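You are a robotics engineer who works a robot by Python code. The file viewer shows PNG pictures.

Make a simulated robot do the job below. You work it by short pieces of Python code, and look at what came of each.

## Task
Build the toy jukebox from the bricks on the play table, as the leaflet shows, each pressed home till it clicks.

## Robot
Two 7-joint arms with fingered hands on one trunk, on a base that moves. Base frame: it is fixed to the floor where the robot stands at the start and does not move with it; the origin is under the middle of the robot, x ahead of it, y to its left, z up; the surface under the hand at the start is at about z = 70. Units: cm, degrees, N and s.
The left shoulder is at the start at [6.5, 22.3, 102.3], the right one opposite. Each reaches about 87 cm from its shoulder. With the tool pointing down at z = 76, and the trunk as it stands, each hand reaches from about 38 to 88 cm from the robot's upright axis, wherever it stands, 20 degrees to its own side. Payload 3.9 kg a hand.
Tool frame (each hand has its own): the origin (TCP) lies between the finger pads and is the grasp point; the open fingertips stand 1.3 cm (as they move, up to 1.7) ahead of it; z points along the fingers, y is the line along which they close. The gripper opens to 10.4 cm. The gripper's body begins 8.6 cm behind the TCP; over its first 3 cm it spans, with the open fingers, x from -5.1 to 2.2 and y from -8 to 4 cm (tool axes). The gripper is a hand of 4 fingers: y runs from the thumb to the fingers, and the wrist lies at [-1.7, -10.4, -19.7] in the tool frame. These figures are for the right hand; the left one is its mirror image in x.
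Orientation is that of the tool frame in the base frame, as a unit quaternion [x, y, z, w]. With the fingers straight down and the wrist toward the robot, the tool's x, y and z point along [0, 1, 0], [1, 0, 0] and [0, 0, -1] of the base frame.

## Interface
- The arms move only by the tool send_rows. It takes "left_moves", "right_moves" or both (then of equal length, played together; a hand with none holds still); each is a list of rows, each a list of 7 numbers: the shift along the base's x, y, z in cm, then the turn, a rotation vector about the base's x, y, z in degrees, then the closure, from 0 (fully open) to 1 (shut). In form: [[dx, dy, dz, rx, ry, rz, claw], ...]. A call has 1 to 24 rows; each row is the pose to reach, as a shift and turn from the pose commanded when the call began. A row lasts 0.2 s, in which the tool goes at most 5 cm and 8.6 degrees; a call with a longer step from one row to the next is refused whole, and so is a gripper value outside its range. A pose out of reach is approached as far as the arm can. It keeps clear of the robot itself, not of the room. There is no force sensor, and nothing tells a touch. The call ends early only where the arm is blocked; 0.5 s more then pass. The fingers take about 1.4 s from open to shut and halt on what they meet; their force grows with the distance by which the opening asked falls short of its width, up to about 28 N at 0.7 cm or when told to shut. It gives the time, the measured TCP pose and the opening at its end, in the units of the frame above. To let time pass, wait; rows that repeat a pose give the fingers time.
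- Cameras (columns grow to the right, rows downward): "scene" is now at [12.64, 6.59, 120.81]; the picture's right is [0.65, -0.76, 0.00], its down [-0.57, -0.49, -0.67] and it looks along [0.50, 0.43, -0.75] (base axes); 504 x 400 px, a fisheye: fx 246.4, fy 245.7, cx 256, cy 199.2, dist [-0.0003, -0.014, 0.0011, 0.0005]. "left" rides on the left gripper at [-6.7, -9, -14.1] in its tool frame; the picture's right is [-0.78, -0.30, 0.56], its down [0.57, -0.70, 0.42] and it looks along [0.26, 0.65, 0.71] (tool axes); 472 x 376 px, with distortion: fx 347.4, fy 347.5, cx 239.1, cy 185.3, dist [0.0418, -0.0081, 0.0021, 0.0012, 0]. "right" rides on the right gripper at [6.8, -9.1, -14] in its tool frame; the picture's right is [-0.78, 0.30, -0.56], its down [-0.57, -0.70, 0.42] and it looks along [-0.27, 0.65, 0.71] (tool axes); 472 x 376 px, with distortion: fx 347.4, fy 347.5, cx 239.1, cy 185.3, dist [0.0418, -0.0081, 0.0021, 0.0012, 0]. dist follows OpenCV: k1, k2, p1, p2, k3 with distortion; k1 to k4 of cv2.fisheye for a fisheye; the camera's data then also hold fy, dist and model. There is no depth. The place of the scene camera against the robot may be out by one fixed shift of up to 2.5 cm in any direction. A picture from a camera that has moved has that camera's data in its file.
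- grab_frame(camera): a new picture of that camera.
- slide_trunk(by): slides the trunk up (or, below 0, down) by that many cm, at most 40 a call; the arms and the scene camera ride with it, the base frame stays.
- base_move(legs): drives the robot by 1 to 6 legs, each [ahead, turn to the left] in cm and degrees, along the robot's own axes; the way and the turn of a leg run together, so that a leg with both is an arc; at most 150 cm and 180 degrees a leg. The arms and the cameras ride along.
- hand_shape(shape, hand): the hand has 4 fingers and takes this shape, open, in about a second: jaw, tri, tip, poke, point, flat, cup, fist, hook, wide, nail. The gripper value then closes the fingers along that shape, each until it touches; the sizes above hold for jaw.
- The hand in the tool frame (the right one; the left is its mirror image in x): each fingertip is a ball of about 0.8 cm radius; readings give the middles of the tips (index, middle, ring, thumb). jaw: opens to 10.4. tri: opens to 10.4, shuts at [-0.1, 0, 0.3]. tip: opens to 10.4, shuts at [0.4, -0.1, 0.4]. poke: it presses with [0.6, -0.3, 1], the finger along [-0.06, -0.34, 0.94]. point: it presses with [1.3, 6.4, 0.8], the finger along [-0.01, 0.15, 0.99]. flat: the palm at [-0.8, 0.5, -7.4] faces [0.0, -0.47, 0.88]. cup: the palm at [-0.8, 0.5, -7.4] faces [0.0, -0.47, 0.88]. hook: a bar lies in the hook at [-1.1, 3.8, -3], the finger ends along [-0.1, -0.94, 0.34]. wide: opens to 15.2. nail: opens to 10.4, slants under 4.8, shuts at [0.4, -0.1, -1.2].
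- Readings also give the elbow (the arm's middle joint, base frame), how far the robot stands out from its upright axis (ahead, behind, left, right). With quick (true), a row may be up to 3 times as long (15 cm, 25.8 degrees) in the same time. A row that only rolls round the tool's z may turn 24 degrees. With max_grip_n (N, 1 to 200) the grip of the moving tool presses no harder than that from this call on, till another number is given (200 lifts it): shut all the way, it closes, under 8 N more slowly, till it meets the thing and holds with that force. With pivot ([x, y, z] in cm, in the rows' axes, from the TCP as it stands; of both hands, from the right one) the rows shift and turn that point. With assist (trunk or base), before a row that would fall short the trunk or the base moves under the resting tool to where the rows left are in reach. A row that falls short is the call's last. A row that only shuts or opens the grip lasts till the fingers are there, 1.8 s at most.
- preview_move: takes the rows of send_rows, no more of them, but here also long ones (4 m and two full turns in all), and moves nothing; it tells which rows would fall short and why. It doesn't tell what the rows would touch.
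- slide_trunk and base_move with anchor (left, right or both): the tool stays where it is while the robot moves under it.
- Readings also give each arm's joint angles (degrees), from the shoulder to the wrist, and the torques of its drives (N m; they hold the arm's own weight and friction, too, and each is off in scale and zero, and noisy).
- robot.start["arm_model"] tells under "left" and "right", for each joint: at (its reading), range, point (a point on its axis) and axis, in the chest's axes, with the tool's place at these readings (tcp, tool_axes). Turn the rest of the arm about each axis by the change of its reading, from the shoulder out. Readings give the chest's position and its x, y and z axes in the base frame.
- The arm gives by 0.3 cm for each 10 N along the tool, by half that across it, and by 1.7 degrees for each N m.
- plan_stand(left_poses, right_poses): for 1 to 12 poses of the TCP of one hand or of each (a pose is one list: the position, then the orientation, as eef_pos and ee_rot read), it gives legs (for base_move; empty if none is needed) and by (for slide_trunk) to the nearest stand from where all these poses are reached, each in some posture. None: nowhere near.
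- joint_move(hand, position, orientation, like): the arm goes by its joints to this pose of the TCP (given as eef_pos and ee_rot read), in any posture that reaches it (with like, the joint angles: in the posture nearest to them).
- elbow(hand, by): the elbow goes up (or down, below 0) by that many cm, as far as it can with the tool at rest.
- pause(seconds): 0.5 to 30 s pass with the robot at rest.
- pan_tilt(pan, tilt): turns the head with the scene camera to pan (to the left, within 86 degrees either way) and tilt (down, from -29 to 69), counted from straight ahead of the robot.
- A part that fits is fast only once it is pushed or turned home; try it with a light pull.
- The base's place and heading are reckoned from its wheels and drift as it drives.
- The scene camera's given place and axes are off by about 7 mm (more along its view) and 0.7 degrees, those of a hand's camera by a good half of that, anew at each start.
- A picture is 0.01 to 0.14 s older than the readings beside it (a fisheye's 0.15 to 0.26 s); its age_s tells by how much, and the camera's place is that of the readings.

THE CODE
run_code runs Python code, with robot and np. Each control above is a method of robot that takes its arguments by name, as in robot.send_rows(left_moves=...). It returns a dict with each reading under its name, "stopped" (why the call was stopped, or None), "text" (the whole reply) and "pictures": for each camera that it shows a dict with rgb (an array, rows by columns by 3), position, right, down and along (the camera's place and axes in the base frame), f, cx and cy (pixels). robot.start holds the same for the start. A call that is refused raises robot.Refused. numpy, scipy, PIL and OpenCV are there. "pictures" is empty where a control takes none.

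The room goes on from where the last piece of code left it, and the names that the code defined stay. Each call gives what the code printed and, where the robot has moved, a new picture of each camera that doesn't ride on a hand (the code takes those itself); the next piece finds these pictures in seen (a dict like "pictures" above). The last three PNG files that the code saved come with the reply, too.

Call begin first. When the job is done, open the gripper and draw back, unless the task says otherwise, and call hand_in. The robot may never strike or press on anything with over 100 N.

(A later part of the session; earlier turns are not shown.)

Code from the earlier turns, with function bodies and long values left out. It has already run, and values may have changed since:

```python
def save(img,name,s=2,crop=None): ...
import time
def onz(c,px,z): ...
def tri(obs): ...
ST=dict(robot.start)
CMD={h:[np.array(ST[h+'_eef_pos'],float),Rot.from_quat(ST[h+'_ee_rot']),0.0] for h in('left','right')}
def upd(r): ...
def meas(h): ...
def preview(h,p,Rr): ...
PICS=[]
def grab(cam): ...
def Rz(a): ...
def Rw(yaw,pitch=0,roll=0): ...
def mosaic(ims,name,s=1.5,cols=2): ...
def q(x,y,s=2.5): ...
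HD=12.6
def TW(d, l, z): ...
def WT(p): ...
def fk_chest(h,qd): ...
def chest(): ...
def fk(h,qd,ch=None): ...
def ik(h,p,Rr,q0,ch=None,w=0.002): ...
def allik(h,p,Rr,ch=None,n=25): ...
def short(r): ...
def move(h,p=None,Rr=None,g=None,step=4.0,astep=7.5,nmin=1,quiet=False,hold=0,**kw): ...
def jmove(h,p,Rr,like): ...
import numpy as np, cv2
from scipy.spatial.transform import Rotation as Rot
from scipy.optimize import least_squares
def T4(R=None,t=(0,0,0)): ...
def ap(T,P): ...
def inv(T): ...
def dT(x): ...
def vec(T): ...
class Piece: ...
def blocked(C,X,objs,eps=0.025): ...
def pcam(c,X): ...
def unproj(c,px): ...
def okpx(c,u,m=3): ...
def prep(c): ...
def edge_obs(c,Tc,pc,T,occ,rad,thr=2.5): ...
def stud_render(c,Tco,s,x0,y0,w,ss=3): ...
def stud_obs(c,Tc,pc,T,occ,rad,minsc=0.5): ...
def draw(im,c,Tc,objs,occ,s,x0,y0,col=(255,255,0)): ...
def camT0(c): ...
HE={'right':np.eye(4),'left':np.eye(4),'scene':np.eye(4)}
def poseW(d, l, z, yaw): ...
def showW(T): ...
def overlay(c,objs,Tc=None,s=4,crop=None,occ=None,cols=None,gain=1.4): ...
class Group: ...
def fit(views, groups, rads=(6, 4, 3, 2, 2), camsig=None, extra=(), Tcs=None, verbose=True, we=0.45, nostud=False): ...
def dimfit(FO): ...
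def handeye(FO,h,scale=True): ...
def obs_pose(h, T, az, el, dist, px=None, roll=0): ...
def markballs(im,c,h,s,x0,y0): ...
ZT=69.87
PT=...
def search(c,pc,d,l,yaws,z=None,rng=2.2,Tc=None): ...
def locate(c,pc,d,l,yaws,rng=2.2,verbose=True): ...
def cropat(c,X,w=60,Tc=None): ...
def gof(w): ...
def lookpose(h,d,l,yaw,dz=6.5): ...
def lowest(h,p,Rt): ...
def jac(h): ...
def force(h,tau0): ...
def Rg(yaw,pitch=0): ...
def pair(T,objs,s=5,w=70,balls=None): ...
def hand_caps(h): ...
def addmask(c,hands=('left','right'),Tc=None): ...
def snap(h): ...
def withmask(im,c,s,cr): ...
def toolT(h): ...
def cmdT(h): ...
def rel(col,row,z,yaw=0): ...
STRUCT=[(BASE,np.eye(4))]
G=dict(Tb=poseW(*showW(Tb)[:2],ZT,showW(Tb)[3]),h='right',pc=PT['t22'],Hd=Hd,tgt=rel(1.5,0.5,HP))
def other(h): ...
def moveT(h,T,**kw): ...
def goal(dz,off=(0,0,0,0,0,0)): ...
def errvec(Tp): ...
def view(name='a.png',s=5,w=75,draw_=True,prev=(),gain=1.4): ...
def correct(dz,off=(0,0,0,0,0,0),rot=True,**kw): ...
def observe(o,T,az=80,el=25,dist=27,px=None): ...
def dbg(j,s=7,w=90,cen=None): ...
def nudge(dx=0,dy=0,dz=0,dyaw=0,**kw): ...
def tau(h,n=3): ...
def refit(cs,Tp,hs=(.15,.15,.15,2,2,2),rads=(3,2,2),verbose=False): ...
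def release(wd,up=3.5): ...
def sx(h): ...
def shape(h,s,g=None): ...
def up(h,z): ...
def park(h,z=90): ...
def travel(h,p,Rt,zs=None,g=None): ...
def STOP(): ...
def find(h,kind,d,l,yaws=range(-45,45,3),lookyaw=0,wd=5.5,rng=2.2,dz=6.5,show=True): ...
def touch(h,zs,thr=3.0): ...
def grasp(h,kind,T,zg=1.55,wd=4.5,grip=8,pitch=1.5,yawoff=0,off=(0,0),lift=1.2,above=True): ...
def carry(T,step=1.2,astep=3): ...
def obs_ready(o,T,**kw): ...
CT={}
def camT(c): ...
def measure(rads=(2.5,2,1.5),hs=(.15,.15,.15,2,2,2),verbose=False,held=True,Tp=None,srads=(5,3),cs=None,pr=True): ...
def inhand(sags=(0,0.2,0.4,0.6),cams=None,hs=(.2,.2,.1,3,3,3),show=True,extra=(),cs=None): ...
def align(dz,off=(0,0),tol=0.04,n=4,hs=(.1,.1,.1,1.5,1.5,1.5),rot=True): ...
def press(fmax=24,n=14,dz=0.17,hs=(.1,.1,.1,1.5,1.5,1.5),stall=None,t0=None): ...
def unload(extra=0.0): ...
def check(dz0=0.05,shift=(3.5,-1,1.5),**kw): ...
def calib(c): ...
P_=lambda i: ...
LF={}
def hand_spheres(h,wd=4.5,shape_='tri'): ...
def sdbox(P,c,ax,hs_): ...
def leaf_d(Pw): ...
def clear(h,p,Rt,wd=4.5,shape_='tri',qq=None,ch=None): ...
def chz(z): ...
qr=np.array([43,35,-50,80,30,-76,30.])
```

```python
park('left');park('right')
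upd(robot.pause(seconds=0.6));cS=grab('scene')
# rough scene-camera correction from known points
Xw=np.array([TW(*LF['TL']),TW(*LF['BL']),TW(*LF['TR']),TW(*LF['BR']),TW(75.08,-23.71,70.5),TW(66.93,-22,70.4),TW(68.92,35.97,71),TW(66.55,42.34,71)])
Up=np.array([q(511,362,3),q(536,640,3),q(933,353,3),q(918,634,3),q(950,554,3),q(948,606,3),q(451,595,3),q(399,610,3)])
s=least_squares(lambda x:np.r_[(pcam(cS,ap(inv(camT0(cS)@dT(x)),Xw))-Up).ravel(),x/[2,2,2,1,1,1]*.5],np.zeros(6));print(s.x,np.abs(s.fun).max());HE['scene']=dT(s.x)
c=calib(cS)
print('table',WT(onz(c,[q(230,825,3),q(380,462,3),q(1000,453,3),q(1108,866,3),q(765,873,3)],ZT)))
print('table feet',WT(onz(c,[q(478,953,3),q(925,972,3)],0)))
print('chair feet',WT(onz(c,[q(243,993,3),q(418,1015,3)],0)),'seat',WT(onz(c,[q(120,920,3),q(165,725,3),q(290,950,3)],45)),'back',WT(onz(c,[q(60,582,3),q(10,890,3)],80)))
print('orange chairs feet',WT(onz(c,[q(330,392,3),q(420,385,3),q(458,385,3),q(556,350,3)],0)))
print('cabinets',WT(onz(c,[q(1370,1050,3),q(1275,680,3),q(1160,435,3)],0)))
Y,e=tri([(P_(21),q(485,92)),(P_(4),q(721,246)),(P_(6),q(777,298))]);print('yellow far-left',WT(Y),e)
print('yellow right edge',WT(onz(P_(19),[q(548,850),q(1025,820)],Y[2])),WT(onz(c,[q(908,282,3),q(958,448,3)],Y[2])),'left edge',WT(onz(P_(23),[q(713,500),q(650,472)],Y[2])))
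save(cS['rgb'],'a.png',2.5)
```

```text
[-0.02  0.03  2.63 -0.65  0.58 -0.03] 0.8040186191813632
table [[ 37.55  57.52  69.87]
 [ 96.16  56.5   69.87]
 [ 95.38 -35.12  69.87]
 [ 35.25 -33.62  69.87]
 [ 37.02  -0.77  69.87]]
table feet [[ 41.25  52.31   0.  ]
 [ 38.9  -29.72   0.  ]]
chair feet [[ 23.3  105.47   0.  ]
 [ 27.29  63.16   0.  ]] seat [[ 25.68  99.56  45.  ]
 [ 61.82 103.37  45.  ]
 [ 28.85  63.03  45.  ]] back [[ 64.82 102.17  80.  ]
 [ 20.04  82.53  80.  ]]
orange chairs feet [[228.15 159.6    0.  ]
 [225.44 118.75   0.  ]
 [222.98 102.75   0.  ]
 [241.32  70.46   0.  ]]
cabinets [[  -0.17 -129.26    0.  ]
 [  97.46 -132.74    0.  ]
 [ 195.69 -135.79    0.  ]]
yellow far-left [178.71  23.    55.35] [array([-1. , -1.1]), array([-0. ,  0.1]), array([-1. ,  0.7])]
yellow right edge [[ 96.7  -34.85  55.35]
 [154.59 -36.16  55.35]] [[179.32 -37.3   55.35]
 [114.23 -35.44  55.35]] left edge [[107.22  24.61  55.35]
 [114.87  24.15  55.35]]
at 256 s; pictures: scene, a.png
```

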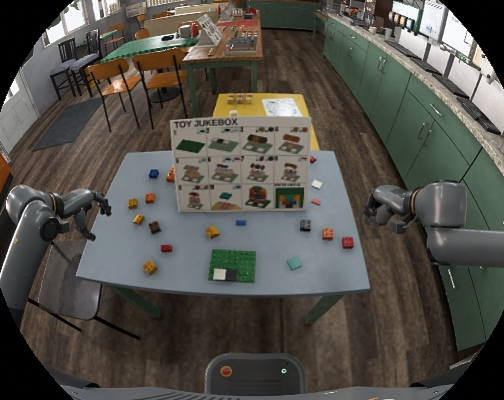

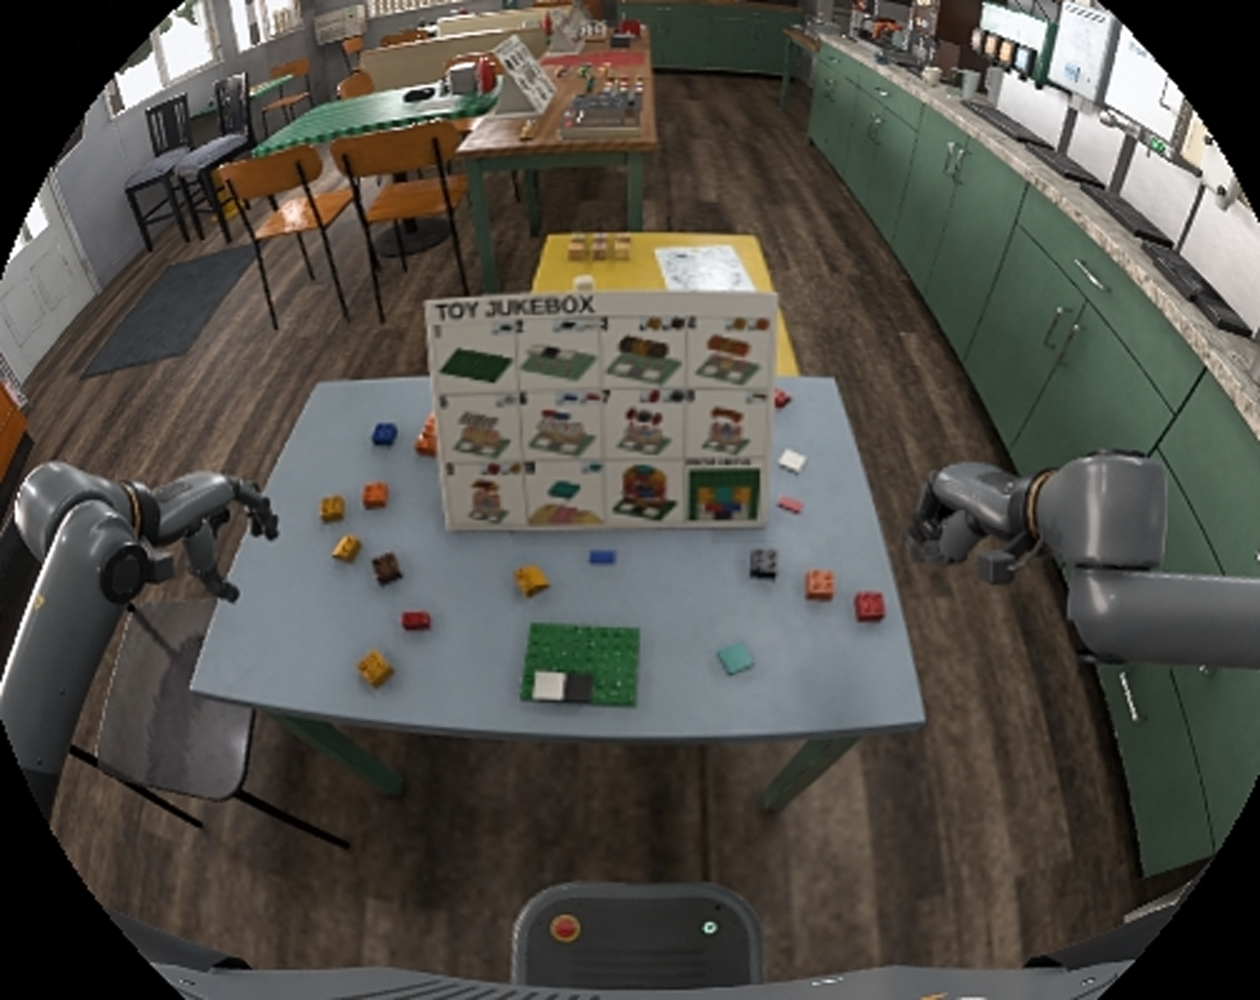

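```python
def chpose(d,l,hd,z): return (TW(d,l,z)+Rz(HD+hd).apply([-0.3,0,0]),Rz(HD+hd).as_matrix())
FAR=dict(whiteR=(75.08,-23.71,[59,149,-31]),plateB=(88.86,-16.63,[9.8,99.8,-80.2,189.8]),plateA=(88.62,-2.38,[44.5,134.5,-45.5]),brown2=(91.26,18.3,[53.9,143.9,-36.1,-126.1]),red12=(92.24,29.73,[32.5,-147.5,122.5,-57.5]),arch=(82.11,29.35,[80.1,-99.9]))
for n,(d,l,ys) in FAR.items():
    for h in('right','left'):
        print(n,h,[(y,clear(h,TW(d,l,ZT+1.8),Rg(y),4.5)[0].round(1)) for y in ys])
def tryreach(h,p,Rt,ch):
    best=None
    for q0 in([50,30,-45,60,20,-70,50.],[70,30,-35,40,80,-70,-40.],[40,20,-60,80,-20,-85,90.]):
        qq,e,mg=ik(h,p,Rt,np.array(q0),ch)
        if e<0.1 and (best is None or mg>best[1]): best=(qq,mg)
    return best
t0=time.time()
for st in[(75,-60,90,104),(75,-58,90,96),(85,-58,90,100),(60,-58,75,100),(13,25,-20,100),(13,25,-40,100),(13,10,-30,100),(13,30,-25,92),(13,-15,25,100)]:
    ch=chpose(*st);print('stand',st)
    for n,(d,l,ys) in FAR.items():
        for h in('right','left'):
            for y in ys:
                p,Rt=TW(d,l,ZT+1.8),Rg(y)
                if clear(h,p,Rt)[0]<0.5: continue
                wr=p+Rt.apply([-1.7*sx(h),-10.4,-19.7]);shp=ch[0]+ch[1]@[6.5,-22.3*sx(h),0]
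                if np.linalg.norm(wr-shp)>68: continue
                b=tryreach(h,p,Rt,ch)
                if b: print('   ',n,h,y,b[0].round(),'margin',round(b[1]),'clear',np.round(clear(h,p,Rt,qq=b[0],ch=ch)[:2],1))
print(time.time()-t0)
```

```text
whiteR right [(59, np.float64(1.2)), (149, np.float64(2.0)), (-31, np.float64(-0.7))]
whiteR left [(59, np.float64(1.1)), (149, np.float64(2.0)), (-31, np.float64(-2.7))]
plateB right [(9.8, np.float64(-3.0)), (99.8, np.float64(3.9)), (-80.2, np.float64(0.3)), (189.8, np.float64(1.5))]
plateB left [(9.8, np.float64(-4.3)), (99.8, np.float64(3.8)), (-80.2, np.float64(-3.1)), (189.8, np.float64(1.5))]
plateA right [(44.5, np.float64(-3.9)), (134.5, np.float64(1.3)), (-45.5, np.float64(-4.3))]
plateA left [(44.5, np.float64(-4.3)), (134.5, np.float64(1.3)), (-45.5, np.float64(-3.9))]
brown2 right [(53.9, np.float64(-3.8)), (143.9, np.float64(3.9)), (-36.1, np.float64(-1.3)), (-126.1, np.float64(4.3))]
brown2 left [(53.9, np.float64(-1.3)), (143.9, np.float64(3.8)), (-36.1, np.float64(-0.8)), (-126.1, np.float64(4.5))]
red12 right [(32.5, np.float64(0.9)), (-147.5, np.float64(5.8)), (122.5, np.float64(7.6)), (-57.5, np.float64(8.3))]
red12 left [(32.5, np.float64(-0.5)), (-147.5, np.float64(5.8)), (122.5, np.float64(8.1)), (-57.5, np.float64(8.6))]
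arch right [(80.1, np.float64(-3.2)), (-99.9, np.float64(0.9))]
arch left [(80.1, np.float64(-4.1)), (-99.9, np.float64(0.9))]
stand (75, -60, 90, 104)
    whiteR right 59 [   1.    2.  -62.  118.  -39. -113.   76.] margin 2 clear [1.2 1. ]
    whiteR right 149 [  9.  36. -49. 139.  27. -76.   9.] margin 5 clear [ 2. 10.]
    whiteR left 59 [  3.  26. -56. 137.  -2. -85.  32.] margin 7 clear [ 1.1 10. ]
    whiteR left 149 [ -12.  -20.  -54.  103.  -62. -113.   85.] margin 2 clear [2. 1.]
    plateB right 99.8 [ -5.  29. -32. 137.   3. -83.  33.] margin 7 clear [3.9 1. ]
    plateB right 189.8 [ 15.  44. -21. 121.  81. -88. -52.] margin 23 clear [ 1.5 10. ]
    plateB left 99.8 [  33.   -1.  -67.   98.   -8. -106.   83.] margin 9 clear [ 3.8 10. ]
    plateA right 134.5 [ 24.  40. -29. 108.  49. -69.  -2.] margin 36 clear [1.3 4. ]
    plateA left 134.5 [  66.   -7.  -69.   57.   26. -103.  116.] margin 12 clear [-2.9 50. ]
stand (75, -58, 90, 96)
    whiteR right 59 [ -10.  -16.  -62.  122.  -60. -113.   55.] margin 2 clear [1.2 1. ]
    whiteR right 149 [  -8.  -11.  -42.  142.    1. -109.  -24.] margin 2 clear [ 2. 10.]
    whiteR left 59 [  -8.   -3.  -53.  142.  -18. -102.    7.] margin 2 clear [ 1.1 10. ]
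    plateB right 99.8 [  -6.   -7.  -26.  142.  -16. -102.    2.] margin 2 clear [3.9 1. ]
    plateB right 189.8 [  17.   41.  -11.  130.   86. -100.  -43.] margin 14 clear [ 1.5 10. ]
    plateB left 99.8 [  66.   13.  -76.  113.   32. -113.  111.] margin 2 clear [ 1.8 51. ]
    plateB left 189.8 [ 140.  -15. -121.   68.  158.  -87.  170.] margin 2 clear [1.5 1. ]
    plateA right 134.5 [ 26.  42. -23. 118.  53. -79.   3.] margin 26 clear [1.3 4. ]
    plateA left 134.5 [  74.   -0.  -68.   72.   37. -113.  120.] margin 2 clear [-5. 50.]
    brown2 right 143.9 [ 69.  28. -36.  41.  78. -68. -40.] margin 39 clear [3.9 1. ]
stand (85, -58, 90, 100)
    whiteR right 59 [  83.   14.  -91.  122.   59. -113.  156.] margin 2 clear [1.2 1. ]
    whiteR right 149 [ 29.  25. -64. 134.  23. -83.  28.] margin 10 clear [ 2. 10.]
    whiteR left 149 [ -18.  -14.  -50.  124.  -65. -113.   70.] margin 2 clear [2. 1.]
    plateB right 99.8 [ 11.  25. -50. 136.  -3. -98.  49.] margin 8 clear [3.9 1. ]
    plateB right 189.8 [ 27.  41. -34. 126.  77. -83. -35.] margin 18 clear [ 1.5 10. ]
    plateB left 99.8 [  26.   13.  -63.  121.   -9. -113.   76.] margin 2 clear [ 3.8 10. ]
    plateB left 189.8 [ 141.   -6. -127.   92.  155.  -70.  170.] margin 2 clear [1.5 1. ]
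    plateA right 134.5 [ 31.  31. -36. 112.  40. -76.  11.] margin 32 clear [1.3 4. ]
    plateA left 134.5 [  62.   17.  -69.   92.   31. -113.  119.] margin 2 clear [-5. 50.]
    brown2 right 143.9 [ 72.  16. -41.  33.  75. -60. -36.] margin 31 clear [3.9 1. ]
stand (60, -58, 75, 100)
    whiteR right 59 [   6.   19.  -58.  136.  -23. -113.   66.] margin 2 clear [1.2 1. ]
    whiteR right 149 [  3.  27. -27. 142.  47. -93. -18.] margin 2 clear [ 2. 10.]
    whiteR left 59 [  19.   16.  -65.  130.   -7. -102.   55.] margin 13 clear [ 1.1 10. ]
    plateB right 99.8 [  5.  45. -22. 136.  33. -78.  23.] margin 8 clear [3.9 1. ]
    plateB right 189.8 [ 34.  56. -30. 109. 102. -90. -67.] margin 25 clear [ 1.5 10. ]
    plateB left 99.8 [  55.   -5.  -68.   85.   13. -113.  104.] margin 2 clear [ 2.9 51. ]
    plateA right 134.5 [ 39.  45. -33.  98.  71. -69. -18.] margin 46 clear [1.3 4. ]
    plateA left 134.5 [  80.  -20.  -62.   26.   32. -100.  118.] margin 3 clear [-2.9 50. ]
stand (13, 25, -20, 100)
    red12 left -57.5 [ 51.  45. -30.  60.  75. -64. -29.] margin 51 clear [ 8.6 42. ]
    arch left -99.9 [ 46.  49. -27.  72.  93. -84. -63.] margin 31 clear [ 0.9 10. ]
stand (13, 25, -40, 100)
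    red12 left -57.5 [ 15.  59.   5.  80.  72. -69. -26.] margin 46 clear [ 8.6 42. ]
    arch left -99.9 [  8.  63.   8.  88.  95. -85. -60.] margin 30 clear [ 0.9 10. ]
stand (13, 10, -30, 100)
    red12 left -57.5 [ 25.  66.  -8.  65.  88. -69. -43.] margin 46 clear [ 8.6 42. ]
    arch left -99.9 [ 17.  65.   2.  74.  99. -93. -76.] margin 22 clear [ 0.9 10. ]
stand (13, 30, -25, 92)
    red12 left -57.5 [ 52.  51. -27.  69.  74. -70. -18.] margin 45 clear [ 8.6 42. ]
    arch left -99.9 [ 47.  55. -23.  79.  95. -87. -52.] margin 28 clear [ 0.9 10. ]
stand (13, -15, 25, 100)
    whiteR right 59 [  4.  43.   6. 115.  59. -80. -17.] margin 29 clear [1.2 1. ]
    whiteR right 149 [ 69.  71. -90.  60. -44.  90.  50.] margin 25 clear [ 2. 10.]
    plateB right 99.8 [ 59.  43. -28.  42.  90. -86. -75.] margin 29 clear [3.9 1. ]
16.726021766662598
at 256 s; pictures: none, as the robot has not moved
```

```python
picks=[(75.08,-23.71,149),(75.08,-23.71,59),(88.86,-16.63,99.8),(88.62,-2.38,134.5)]
drops=[(53,-7,90),(53,-7,180),(45,-21,90),(45,-21,180),(45,-29,180),(62,-30,180),(71,-30,180),(71,-30,90)]
for st in[(70,-64,100,112),(75,-66,110,112),(65,-64,90,112),(70,-64,100,118),(80,-66,120,110)]:
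    ch=chpose(*st);out=[]
    for d,l,y in picks+drops:
        p,Rt=TW(d,l,ZT+1.6),Rg(y);b=tryreach('right',p,Rt,ch)
        out.append('-' if not b else '%d/%.0f'%(b[1],clear('right',p,Rt,qq=b[0],ch=ch)[0]))
    print(st,out[:4],out[4:])
```

```text
(70, -64, 100, 112) ['11/2', '13/1', '17/4', '45/1'] ['30/3', '40/-5', '19/12', '37/2', '42/5', '16/5', '10/5', '14/6']
(75, -66, 110, 112) ['11/2', '9/1', '16/4', '42/1'] ['32/3', '44/-5', '21/11', '40/2', '44/4', '18/5', '12/5', '17/6']
(65, -64, 90, 112) ['15/2', '18/1', '22/4', '55/1'] ['29/4', '33/-3', '19/13', '33/4', '39/8', '17/5', '11/5', '14/6']
(70, -64, 100, 118) ['23/2', '21/1', '26/4', '53/1'] ['26/5', '34/-4', '17/13', '34/4', '40/5', '27/4', '22/5', '24/6']
(80, -66, 120, 110) ['7/2', '2/1', '9/4', '34/1'] ['30/1', '51/-6', '20/11', '46/-0', '45/3', '16/5', '5/5', '15/6']
at 256 s; pictures: none, as the robot has not moved
```

```python
ORG=np.array([-10.0,15.2,0])
def TW(d,l,z): return ORG+Rz(HD).apply([d,l,z])
def WT(p): return Rz(-HD).apply(np.array(p)-ORG)
def robW():
    x,y,hd=ST['robot x, y, heading'];return np.r_[WT([x,y,0])[:2],hd-HD]
def RB(a,l,z): # robot-relative point
    x,y,hd=ST['robot x, y, heading'];return np.array([x,y,0])+Rz(hd).apply([a,l,z])
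def RBrot(yaw,pitch=0): return Rw(ST['robot x, y, heading'][2]+yaw,pitch)
def resync_avg():
    for h in CMD:
        c=grab(h);T=camT(c)@inv(CT[h]);CMD[h][0]=T[:3,3];CMD[h][1]=Rot.from_matrix(T[:3,:3])
def drive(legs):
    r=upd(robot.base_move(legs=[[float(a),float(b)] for a,b in legs]));print('drive',r['stopped'],robW(),ST['stands out'],[l for l in r['text'].split('\n') if ':' not in l[:30]]);resync_avg();return r
def trunk(by):
    r=upd(robot.slide_trunk(by=float(by)));print('trunk',r['stopped'],ST['chest position'][2]);resync_avg()
def tuck(z=92):
    for h in CMD: move(h,RB(39,-sx(h)*22,z),RBrot(0),quiet=True)
shape('left','fist',1);tuck();trunk(18)
print(robW())
drive([[0,-89.5],[64,0]])
drive([[0,90]])
upd(robot.pause(seconds=0.6));c=grab('scene');save(c['rgb'],'a.png',2)
```

```text
STOPPED None
["left hand out of reach, approached as far as the arm can: row 4 (row 4: the arm would meet the robot's body; short by 2.6 cm and 1.0 degrees)", "left joints allow a turn about the tool's z of: [240.0, 0.0]", 'trunk travel left (down, up): [-63.3, 30.7]'] [-6.6, -9.2, 3.2, 143.8, -1.6, -100.5, -13.1]
STOPPED None
['right hand out of reach, approached as far as the arm can: row 3 (row 3: joint 2, 4 at its end (1 is at the shoulder); short by 3.0 cm and 4.0 degrees)', "right joints allow a turn about the tool's z of: [0.0, -130.0]", 'trunk travel left (down, up): [-63.3, 30.7]'] [-24.6, 146.3, -10.4, 143.9, 0.1, -24.7, 137.7]
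trunk None 135.82
[-0.01  0.02 -0.5 ]
drive None [ -1.13 -64.96 -90.8 ] [46.3, 23.9, 34.1, 46.7] []
drive stopped in leg 1: the robot was blocked (the scanner: something stands in an arm's way); the commanded pose is now the measured one [ -1.23 -64.65 -80.  ] [46.1, 24.0, 34.1, 46.8] []
at 280 s; pictures: scene, a.png
```

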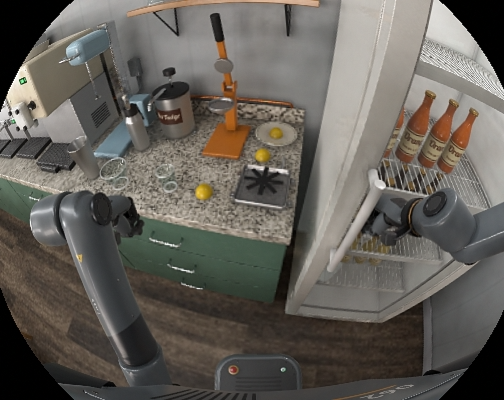

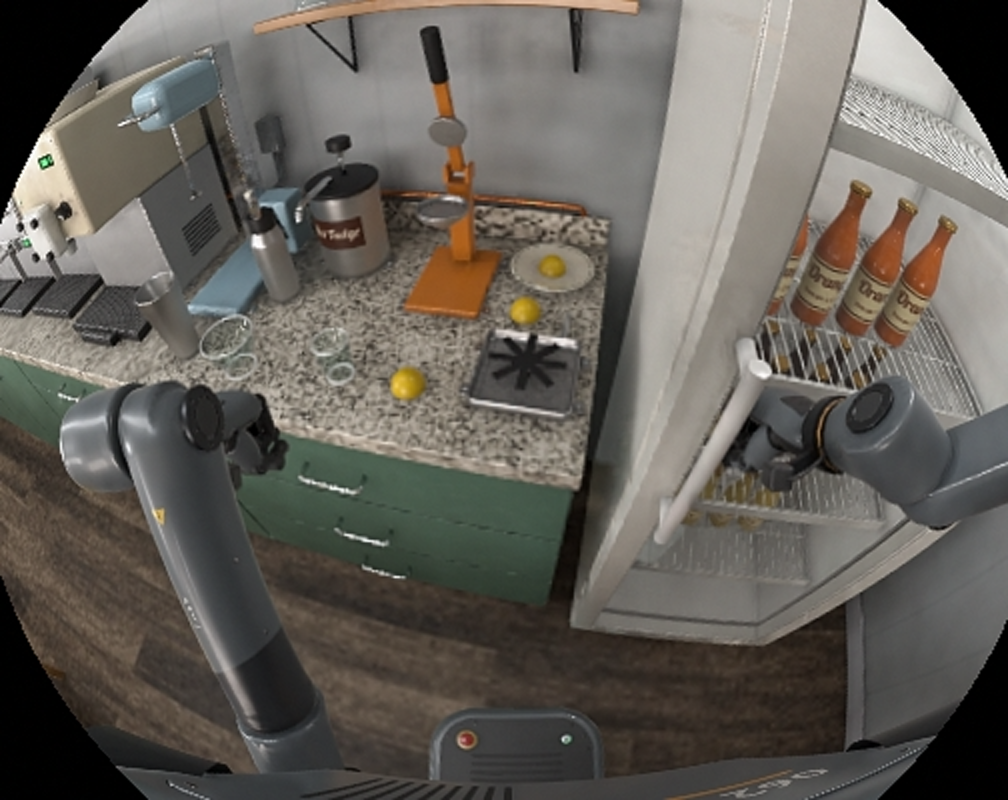

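```python
print(ST['right_joint torques'],ST['right_joint angles'],WT(meas('right')[0]))
c1=grab('right');s1=grab('scene')
drive([[-16,0]]);upd(robot.pause(seconds=0.6))
c2=grab('right');s2=grab('scene');print(ST['right_joint torques'])
mosaic([c1['rgb'],c2['rgb']],'a.png',1.6,2);save(s2['rgb'],'b.png',2)
```

```text
[8.93, 3.72, 2.89, -2.77, -0.09, -0.58, 0.05] [-24.2, 147.1, -10.5, 144.1, 0.5, -24.7, 138.5] [ -17.33 -109.92  109.37]
drive None [ -3.86 -49.01 -80.1 ] [46.1, 23.5, 34.1, 46.8] []
[8.81, 3.7, 3.19, -2.72, -0.09, -0.58, 0.01]
at 283 s; pictures: scene, a.png, b.png
```

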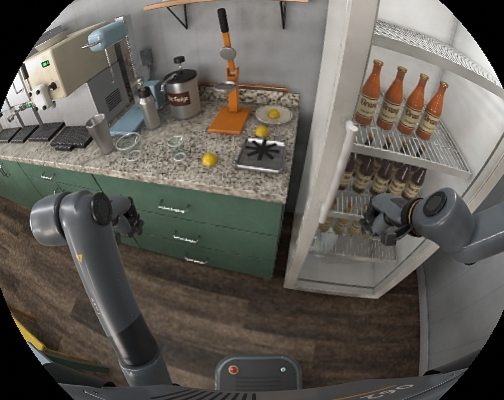

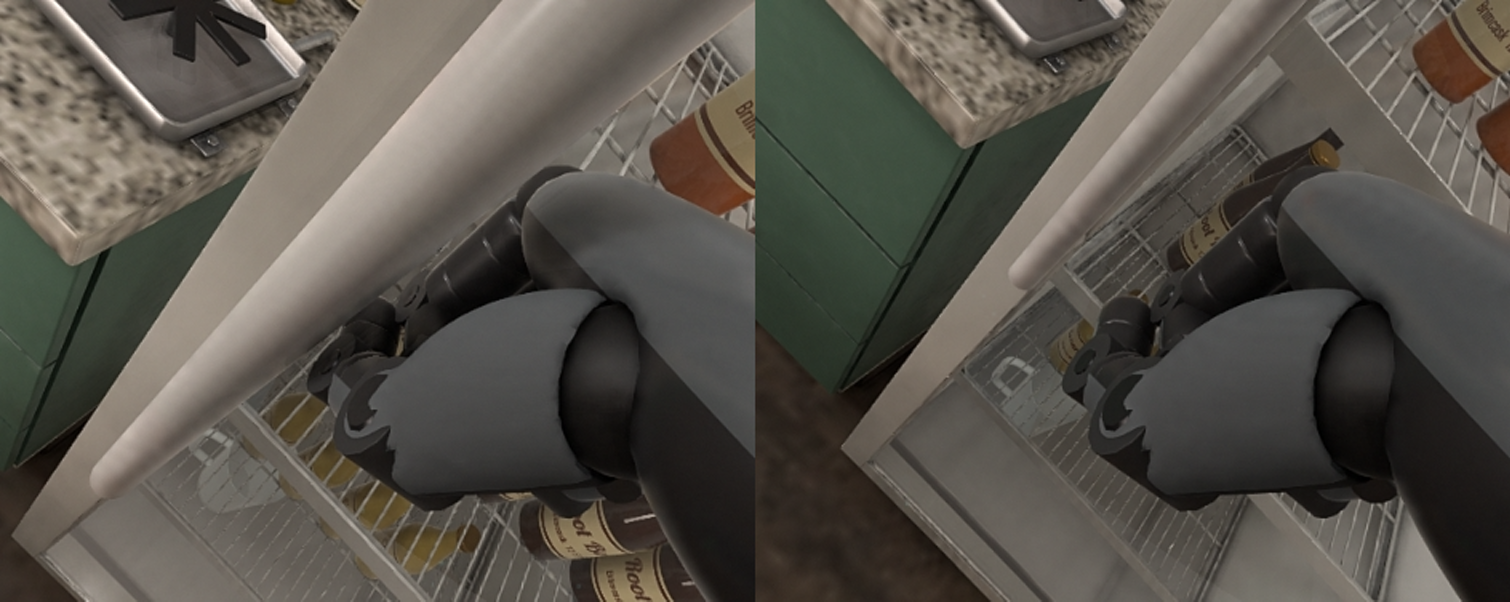

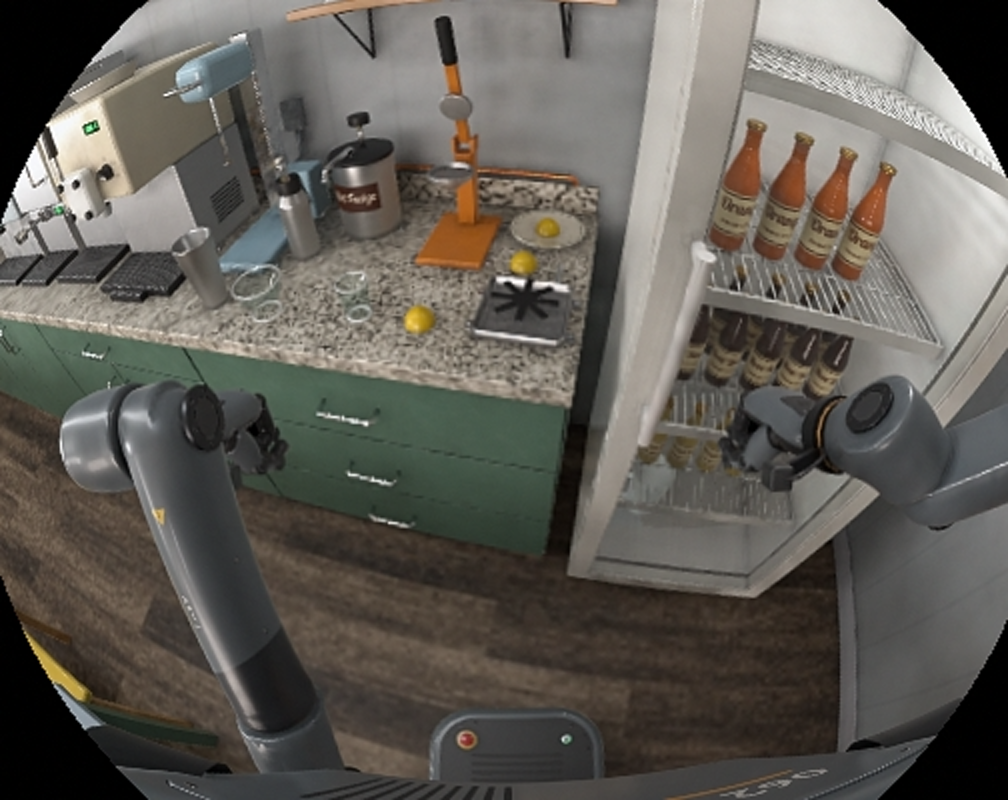

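```python
r=drive([[0,59.5],[45,0],[0,20.5]])
if not r['stopped']:
    w=robW();r=drive([[70-w[0],0]])
upd(robot.pause(seconds=0.6));s1=grab('scene')
if not r['stopped']:
    w=robW();r=drive([[0,100-w[2]]])
upd(robot.pause(seconds=0.6));s2=grab('scene')
mosaic([s1['rgb'],s2['rgb']],'a.png',1.6,2)
```

```text
drive None [ 39.27 -64.92   0.6 ] [46.1, 23.5, 34.2, 46.8] []
drive None [ 70.76 -64.46   0.6 ] [46.5, 23.5, 34.2, 46.8] []
drive None [ 70.7  -64.18 100.4 ] [46.1, 23.5, 34.1, 46.9] []
at 298 s; pictures: scene, a.png
```

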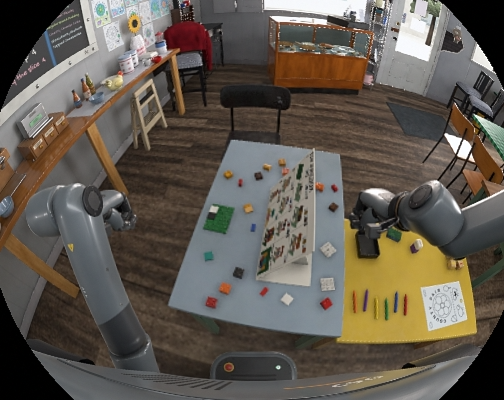

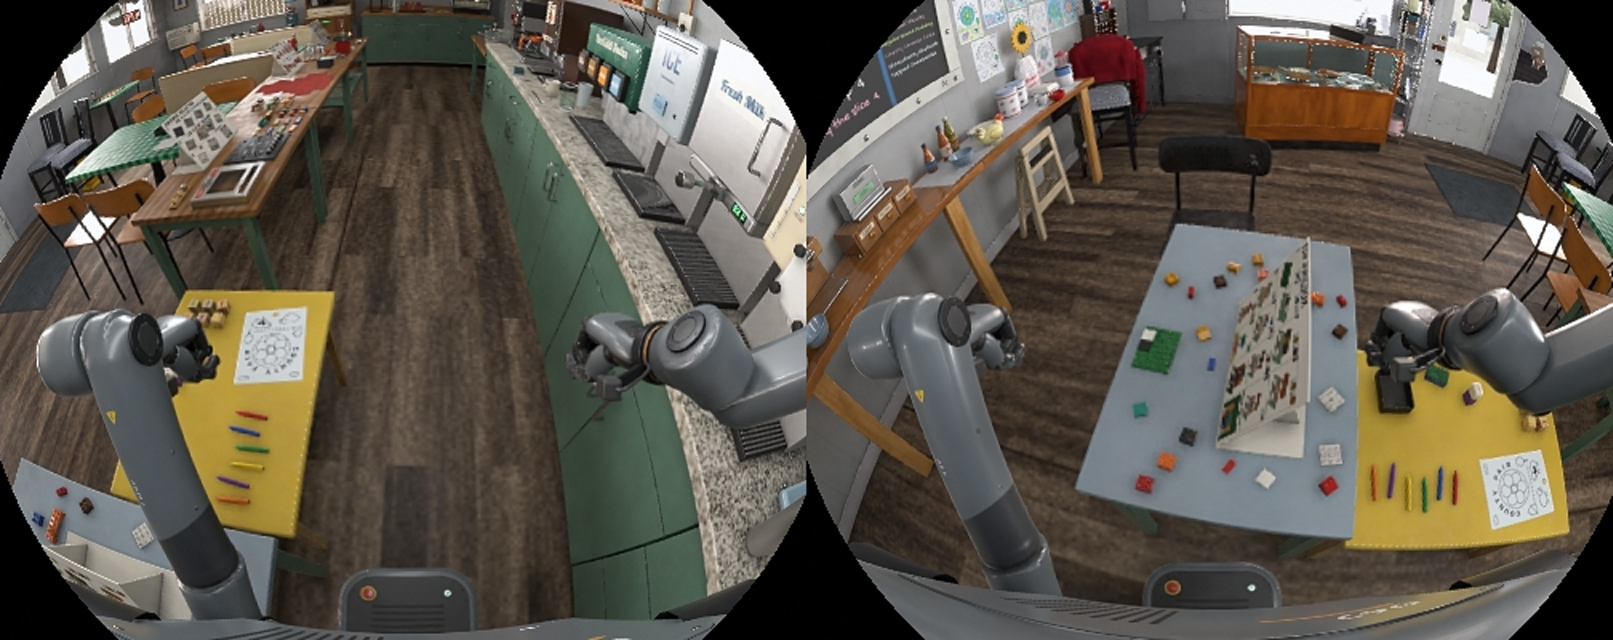

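```python
p=RB(48,-24,112);Rt=RBrot(0)
qq,e,mg=ik('right',p,Rt,np.array([25,35,-45,120,10,-85,60.]));print(qq,e,mg)
jmove('right',p,Rt,qq)
move('left',RB(45,30,112),RBrot(0))
trunk(-17.5)
shape('right','tri',gof(6))
move('right',TW(93,-24,88),Rg(100))
c=snap('right')
KN=dict(plateB=('p33',88.86,-16.63,9.78),plateA=('p33',88.62,-2.38,-45.5),whiteR=('t22',75.08,-23.71,-31.05))
objs=[]
for n in('plateB','plateA'):
    k,d,l,y=KN[n];T=locate(c,PT[k],d,l,np.arange(y-9,y+9.1,3),rng=3.5);objs.append((PT[k],T))
save(overlay(c,objs,s=2.5),'a.png',1)
```

```text
[  4.05  47.5  -14.28 138.74  27.09 -89.09  42.67] 0.0008230248766143876 5.258958145935168
None right [ 85.68 -12.61 111.93] err [ 0.04  0.03 -0.07] [-37.1, 133.6, 15.3, 137.5, 40.2, -34.1, 100.2]
left at [ 33.07 -25.24 112.08] err [-0.02  0.09  0.08] rot err [0.11 0.02 0.07] open 0.0 q [   3.    4.    7.  138.    7. -104.   -1.] t 303.3
trunk None 118.28
right at [ 93.04 -23.88  87.8 ] err [ 0.01  0.12 -0.2 ] rot err [0.07 0.25 0.24] open 5.96 q [-24. 146. -28. 144. -30. -28. 160.] t 310.3
  view 0 grp 0: 135 edge pts inl 0.96 med 0.11 | 9 studs med 0.08
  located [ 89.24 -17.79  69.87  10.63] score 3.41
  view 0 grp 0: 190 edge pts inl 0.95 med 0.12 | 9 studs med 0.11
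  located [ 88.9   -3.58  69.87 -44.62] score 3.06
at 310 s; pictures: scene, a.png
```

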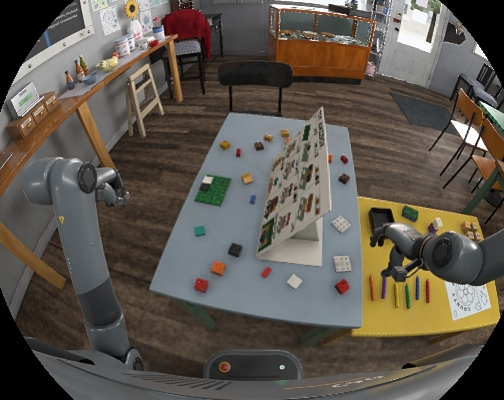

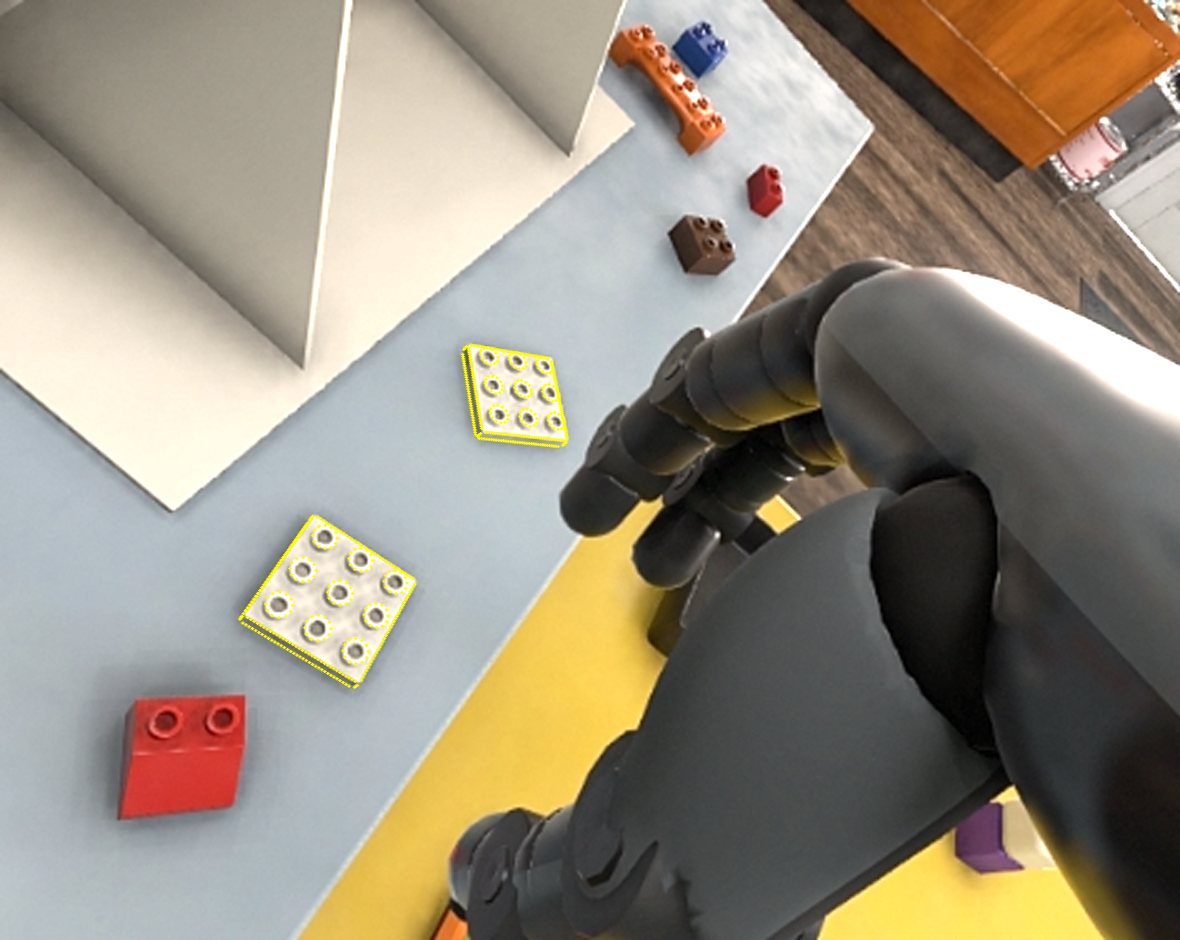

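```python
def register(pairs):
    # pairs: (measured base-frame pose, known d,l,yaw); re-defines ORG and HD
    global ORG,HD
    Tb_w=showW(G['Tb'])
    dy=np.mean([showW(T)[3]-k[2] for T,k in pairs]);HD=HD+dy
    ORG=np.mean([T[:3,3]*[1,1,0]-Rz(HD).apply([k[0],k[1],0]) for T,k in pairs],0)
    G['Tb']=poseW(Tb_w[0],Tb_w[1],ZT,Tb_w[3]);print('registered',ORG,HD,'robot',robW())
register([(objs[0][1],KN['plateB'][1:]),(objs[1][1],KN['plateA'][1:])])
TB_,TA_=objs[0][1],objs[1][1]
r=upd(robot.elbow(hand='right',by=-28));print(ST['right_joint angles'],WT(ST['right_elbow']),meas('right')[0]-CMD['right'][0])
def leaf_d(Pw):
    a=np.arctan2(15.2,26.2);ax=np.array([[np.sin(a),0,np.cos(a)],[0,1,0],[np.cos(a),0,-np.sin(a)]]).T
    d=[sdbox(Pw,np.array([70.8,3,83.1])+ax[:,2]*0.4,ax,np.array([15.3,21.1,0.5])),sdbox(Pw,np.array([72.9,3,69.9]),np.eye(3),np.array([9.7,21.1,0.3]))]
    for l in(-9.9,16.1): d+=[sdbox(Pw,np.array([77,l,76]),np.eye(3),np.array([4.5,.4,6])),sdbox(Pw,np.array([77,l,87]),np.eye(3),np.array([2.8,.4,5]))]
    return np.min(d,0)
def plan_ok(h,poses,wd=5):
    qq=np.array(ST[h+'_joint angles'])
    for p,Rt in poses:
        qq,e,mg=ik(h,p,Rt,qq);print('  ',WT(p),qq.round(),'e %.2f mg %d'%(e,mg),'clear',np.round(clear(h,p,Rt,wd,qq=qq)[:2],1))
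plan_ok('right',[(TW(90,-20,82),Rg(145)),(TW(88.9,-16.6,78),Rg(189.8)),(TW(88.9,-16.6,71.5),Rg(189.8)),(TW(88.9,-30,77),Rg(189.8)),(TW(70,-31,77),Rg(185)),(TW(56,-30,77),Rg(180)),(TW(44,-21,71.5),Rg(180))],6.2)
print(preview('right',TW(88.9,-16.6,78),Rg(189.8)))
```

```text
registered [-9.26 12.77  0.  ] 13.468269268123445 robot [ 69.57 -62.71  99.53]
[-24.3, 146.4, -28.3, 143.8, -29.8, -28.4, 159.5] [106.78 -40.62 139.11] [ 0.    0.16 -0.18]
   [ 90. -20.  82.] [-64. 128.  20. 119. -85.  -2. 170.] e 3.31 mg 2 clear [ 5.8 13. ]
   [ 88.9 -16.6  78. ] [ -64.  145.   16.  116. -115.  -18.  170.] e 12.50 mg 2 clear [ 4.5 28. ]
   [ 88.9 -16.6  71.5] [ -64.  145.   14.  116. -117.  -18.  170.] e 14.39 mg 2 clear [ 1. 10.]
   [ 88.9 -30.   77. ] [ -64.  145.   10.  125. -119.  -19.  170.] e 6.51 mg 2 clear [12.4  9. ]
   [ 70. -31.  77.] [-64. 145.  33. 133. -98.  -1. 170.] e 10.19 mg 2 clear [ 4.6 40. ]
   [ 56. -30.  77.] [-64. 145.  38. 142.  26.  -4.  55.] e 18.07 mg 2 clear [ 8.9 40. ]
   [ 44.  -21.   71.5] [-64. 145.  47. 139.  69.  -3.  17.] e 31.16 mg 2 clear [ 9.6 54. ]
right hand would fall short: row 1 (row 1: joint 1 at its end (1 is at the shoulder); short by 6.6 cm and 47.0 degrees; another posture of the arm reaches the last pose; with assist the robot looks for a place from which the rows are in reach)
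right fingertips at the last pose, as now bent (base frame): [[77.9, 14.9, 77.6], [77.1, 16.8, 77.6], [80.5, 20.4, 83.4], [84.5, 18.8, 77.7]]
at 311 s; pictures: scene
```

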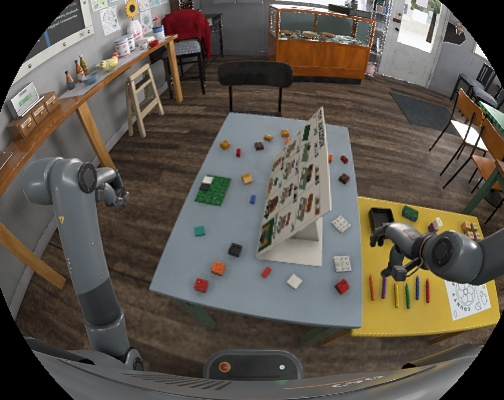

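```python
move('right',TW(106,-10,90),Rg(100))
for i in range(3):
    r=upd(robot.elbow(hand='right',by=-20));print(ST['right_joint angles'],WT(ST['right_elbow']),meas('right')[0]-CMD['right'][0],[l for l in r['text'].split('\n') if ':' not in l[:30]])
    if ST['right_elbow'][2]<105: break
plan_ok('right',[(TW(90,-20,82),Rg(145)),(TW(88.9,-16.6,78),Rg(189.8)),(TW(88.9,-16.6,71.5),Rg(189.8)),(TW(88.9,-30,77),Rg(189.8)),(TW(70,-31,77),Rg(185)),(TW(56,-30,77),Rg(180)),(TW(44,-21,71.5),Rg(180))],6.2)
```

```text
right at [106.02  -9.98  89.81] err [ 0.01  0.02 -0.19] rot err [-0.05  0.22  0.07] open 5.96 q [ -8. 124. -38. 112. -25.   3. 139.] t 312.2
[-8.3, 124.1, -37.2, 112.3, -26.0, 3.1, 140.5] [114.96 -45.38 132.69] [-0.14 -0.06 -0.06] ['right hand out of reach, approached as far as the arm can: row 1']
[-8.3, 124.1, -37.2, 112.3, -26.0, 3.1, 140.5] [114.96 -45.38 132.69] [-0.14 -0.06 -0.06] ['right hand out of reach, approached as far as the arm can: row 1']
[-8.3, 124.1, -37.2, 112.3, -26.0, 3.1, 140.5] [114.96 -45.38 132.69] [-0.14 -0.06 -0.06] ['right hand out of reach, approached as far as the arm can: row 1']
   [ 90. -20.  82.] [  4. 101. -45. 119. -64.  16. 131.] e 0.00 mg 25 clear [ 5.8 13. ]
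   [ 88.9 -16.6  78. ] [ 20.  77. -50.  93. -62.  55.  86.] e 0.00 mg 50 clear [ 4.5 28. ]
   [ 88.9 -16.6  71.5] [ 19.  69. -53.  84. -64.  53.  81.] e 0.00 mg 60 clear [ 1. 10.]
   [ 88.9 -30.   77. ] [  2.  93. -51. 117. -58.  36.  82.] e 0.00 mg 27 clear [12.4  9. ]
   [ 70. -31.  77.] [  19.   61.  -54.  118. -107.   46.  139.] e 0.00 mg 25 clear [ 4.6 40. ]
   [ 56. -30.  77.] [  29.   34.  -58.  106. -126.   55.  160.] e 0.00 mg 12 clear [ 6.6 52. ]
   [ 44.  -21.   71.5] [  41.    7.  -55.   61. -120.   48.  141.] e 0.00 mg 30 clear [ 4. 50.]
at 321 s; pictures: scene
```

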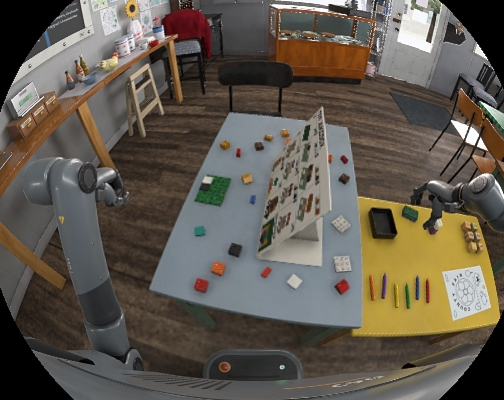

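```python
p=TW(106,-10,92);Rt=Rg(110)
qq,e,mg=ik('right',p,Rt,np.array([25,40,-40,110,25,-80,50.]));print(qq,e,mg)
r=jmove('right',p,Rt,qq);print(WT(ST['right_elbow']))
plan_ok('right',[(TW(90,-20,82),Rg(145)),(TW(88.9,-16.6,78),Rg(189.8)),(TW(88.9,-16.6,71.5),Rg(189.8)),(TW(88.9,-30,77),Rg(189.8)),(TW(70,-31,77),Rg(185)),(TW(56,-30,77),Rg(180)),(TW(44,-21,71.5),Rg(180))],6.2)
```

```text
[-11.77  43.43  22.41 123.29  54.56 -80.12  -3.85] 0.0013866823530875737 20.70770387597028
None right [105.98  -9.87  91.91] err [-0.06  0.12 -0.09] [-11.9, 43.7, 22.4, 123.2, 54.9, -79.9, -3.9]
[111.73 -51.79  97.95]
   [ 90. -20.  82.] [-24.  40.   1. 136.  55. -70. -25.] e 0.00 mg 8 clear [ 5.8 13. ]
   [ 88.9 -16.6  78. ] [ -2.  42.  -6. 112.  78. -88. -68.] e 0.00 mg 26 clear [ 4.5 28. ]
   [ 88.9 -16.6  71.5] [ -1.  39. -11. 104.  74. -83. -75.] e 0.00 mg 32 clear [ 1. 10.]
   [ 88.9 -30.   77. ] [-28.  41.  -1. 134.  71. -84. -69.] e 0.00 mg 9 clear [12.4  9. ]
   [ 70. -31.  77.] [-15.  23. -33. 134.  38. -82. -46.] e 0.00 mg 10 clear [ 4.6 40. ]
   [ 56. -30.  77.] [ -3.   6. -47. 117.  21. -79. -32.] e 0.00 mg 26 clear [ 8.9 40. ]
   [ 44.  -21.   71.5] [ 21.  -9. -43.  76.  28. -64. -33.] e 0.00 mg 13 clear [ 8.3 51. ]
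at 324 s; pictures: scene
```

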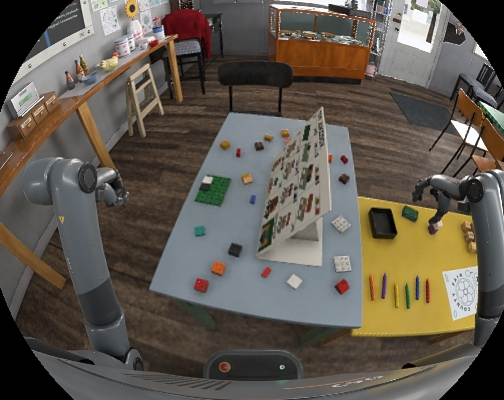

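```python
def ppath(h,poses):
    p0,R00,g=CMD[h];rows=[]
    for p,Rt in poses: rows.append([float(x) for x in list(np.array(p)-p0)+list(np.degrees((Rt*R00.inv()).as_rotvec()))+[g]])
    t=robot.preview_move(**{h+'_moves':rows})['text'].split('\n')[0];print('preview:',t[:260]);return t.startswith('every')
def go(h,poses,wd=5,step=3.0,astep=6,mind=0.6,**kw):
    p0,R00=CMD[h][0],CMD[h][1];m=99
    for p,Rt in poses:
        for t in np.linspace(0,1,9)[1:]:
            m=min(m,clear(h,p0+(p-p0)*t,Rot.from_rotvec((Rt*R00.inv()).as_rotvec()*t)*R00,wd,'fist' if ST[h+'_shape']=='fist' else 'tri')[0])
        p0,R00=p,Rt
    assert m>mind,('clearance',m);assert ppath(h,poses)
    for p,Rt in poses:
        assert move(h,p,Rt,step=step,astep=astep,quiet=True,**kw)
    qq=np.array(ST[h+'_joint angles']);print(h,'at',WT(meas(h)[0]),'q',qq.round(),'elbow',WT(ST[h+'_elbow']).round(),'min clear %.1f'%m,'arm clear %.1f'%clear(h,CMD[h][0],CMD[h][1],wd,qq=qq)[0])
pl,Rl=lookpose('right',88.9,-16.6,189.8)
ppath('right',[(TW(96,-16,84),Rg(150)),(pl,Rl),(TW(88.9,-16.6,71.5),Rg(189.8)),(TW(88.9,-16.6,76),Rg(189.8)),(TW(86,-29,77),Rg(185)),(TW(70,-30,77),Rg(180)),(TW(56,-29,77),Rg(180)),(TW(44,-21,71.5),Rg(180))])
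go('right',[(TW(96,-16,84),Rg(150)),(pl,Rl)],wd=6.5,g=gof(6.5))
c=snap('right');T=locate(c,PT['p33'],88.86,-16.63,[9.8],rng=1)
save(overlay(c,[(PT['p33'],T)],s=2.5),'a.png',1)
```

```text
preview: every row is in reach
preview: every row is in reach
right at [ 91.16 -12.27  77.31] q [  6.  45.  -8. 101.  81. -87. -73.] elbow [109. -43.  98.] min clear 2.4 arm clear 2.4
  view 0 grp 0: 143 edge pts inl 0.96 med 0.13 | 9 studs med 0.16
  located [ 88.73 -16.48  69.87   9.83] score 3.52
at 328 s; pictures: scene, a.png
```

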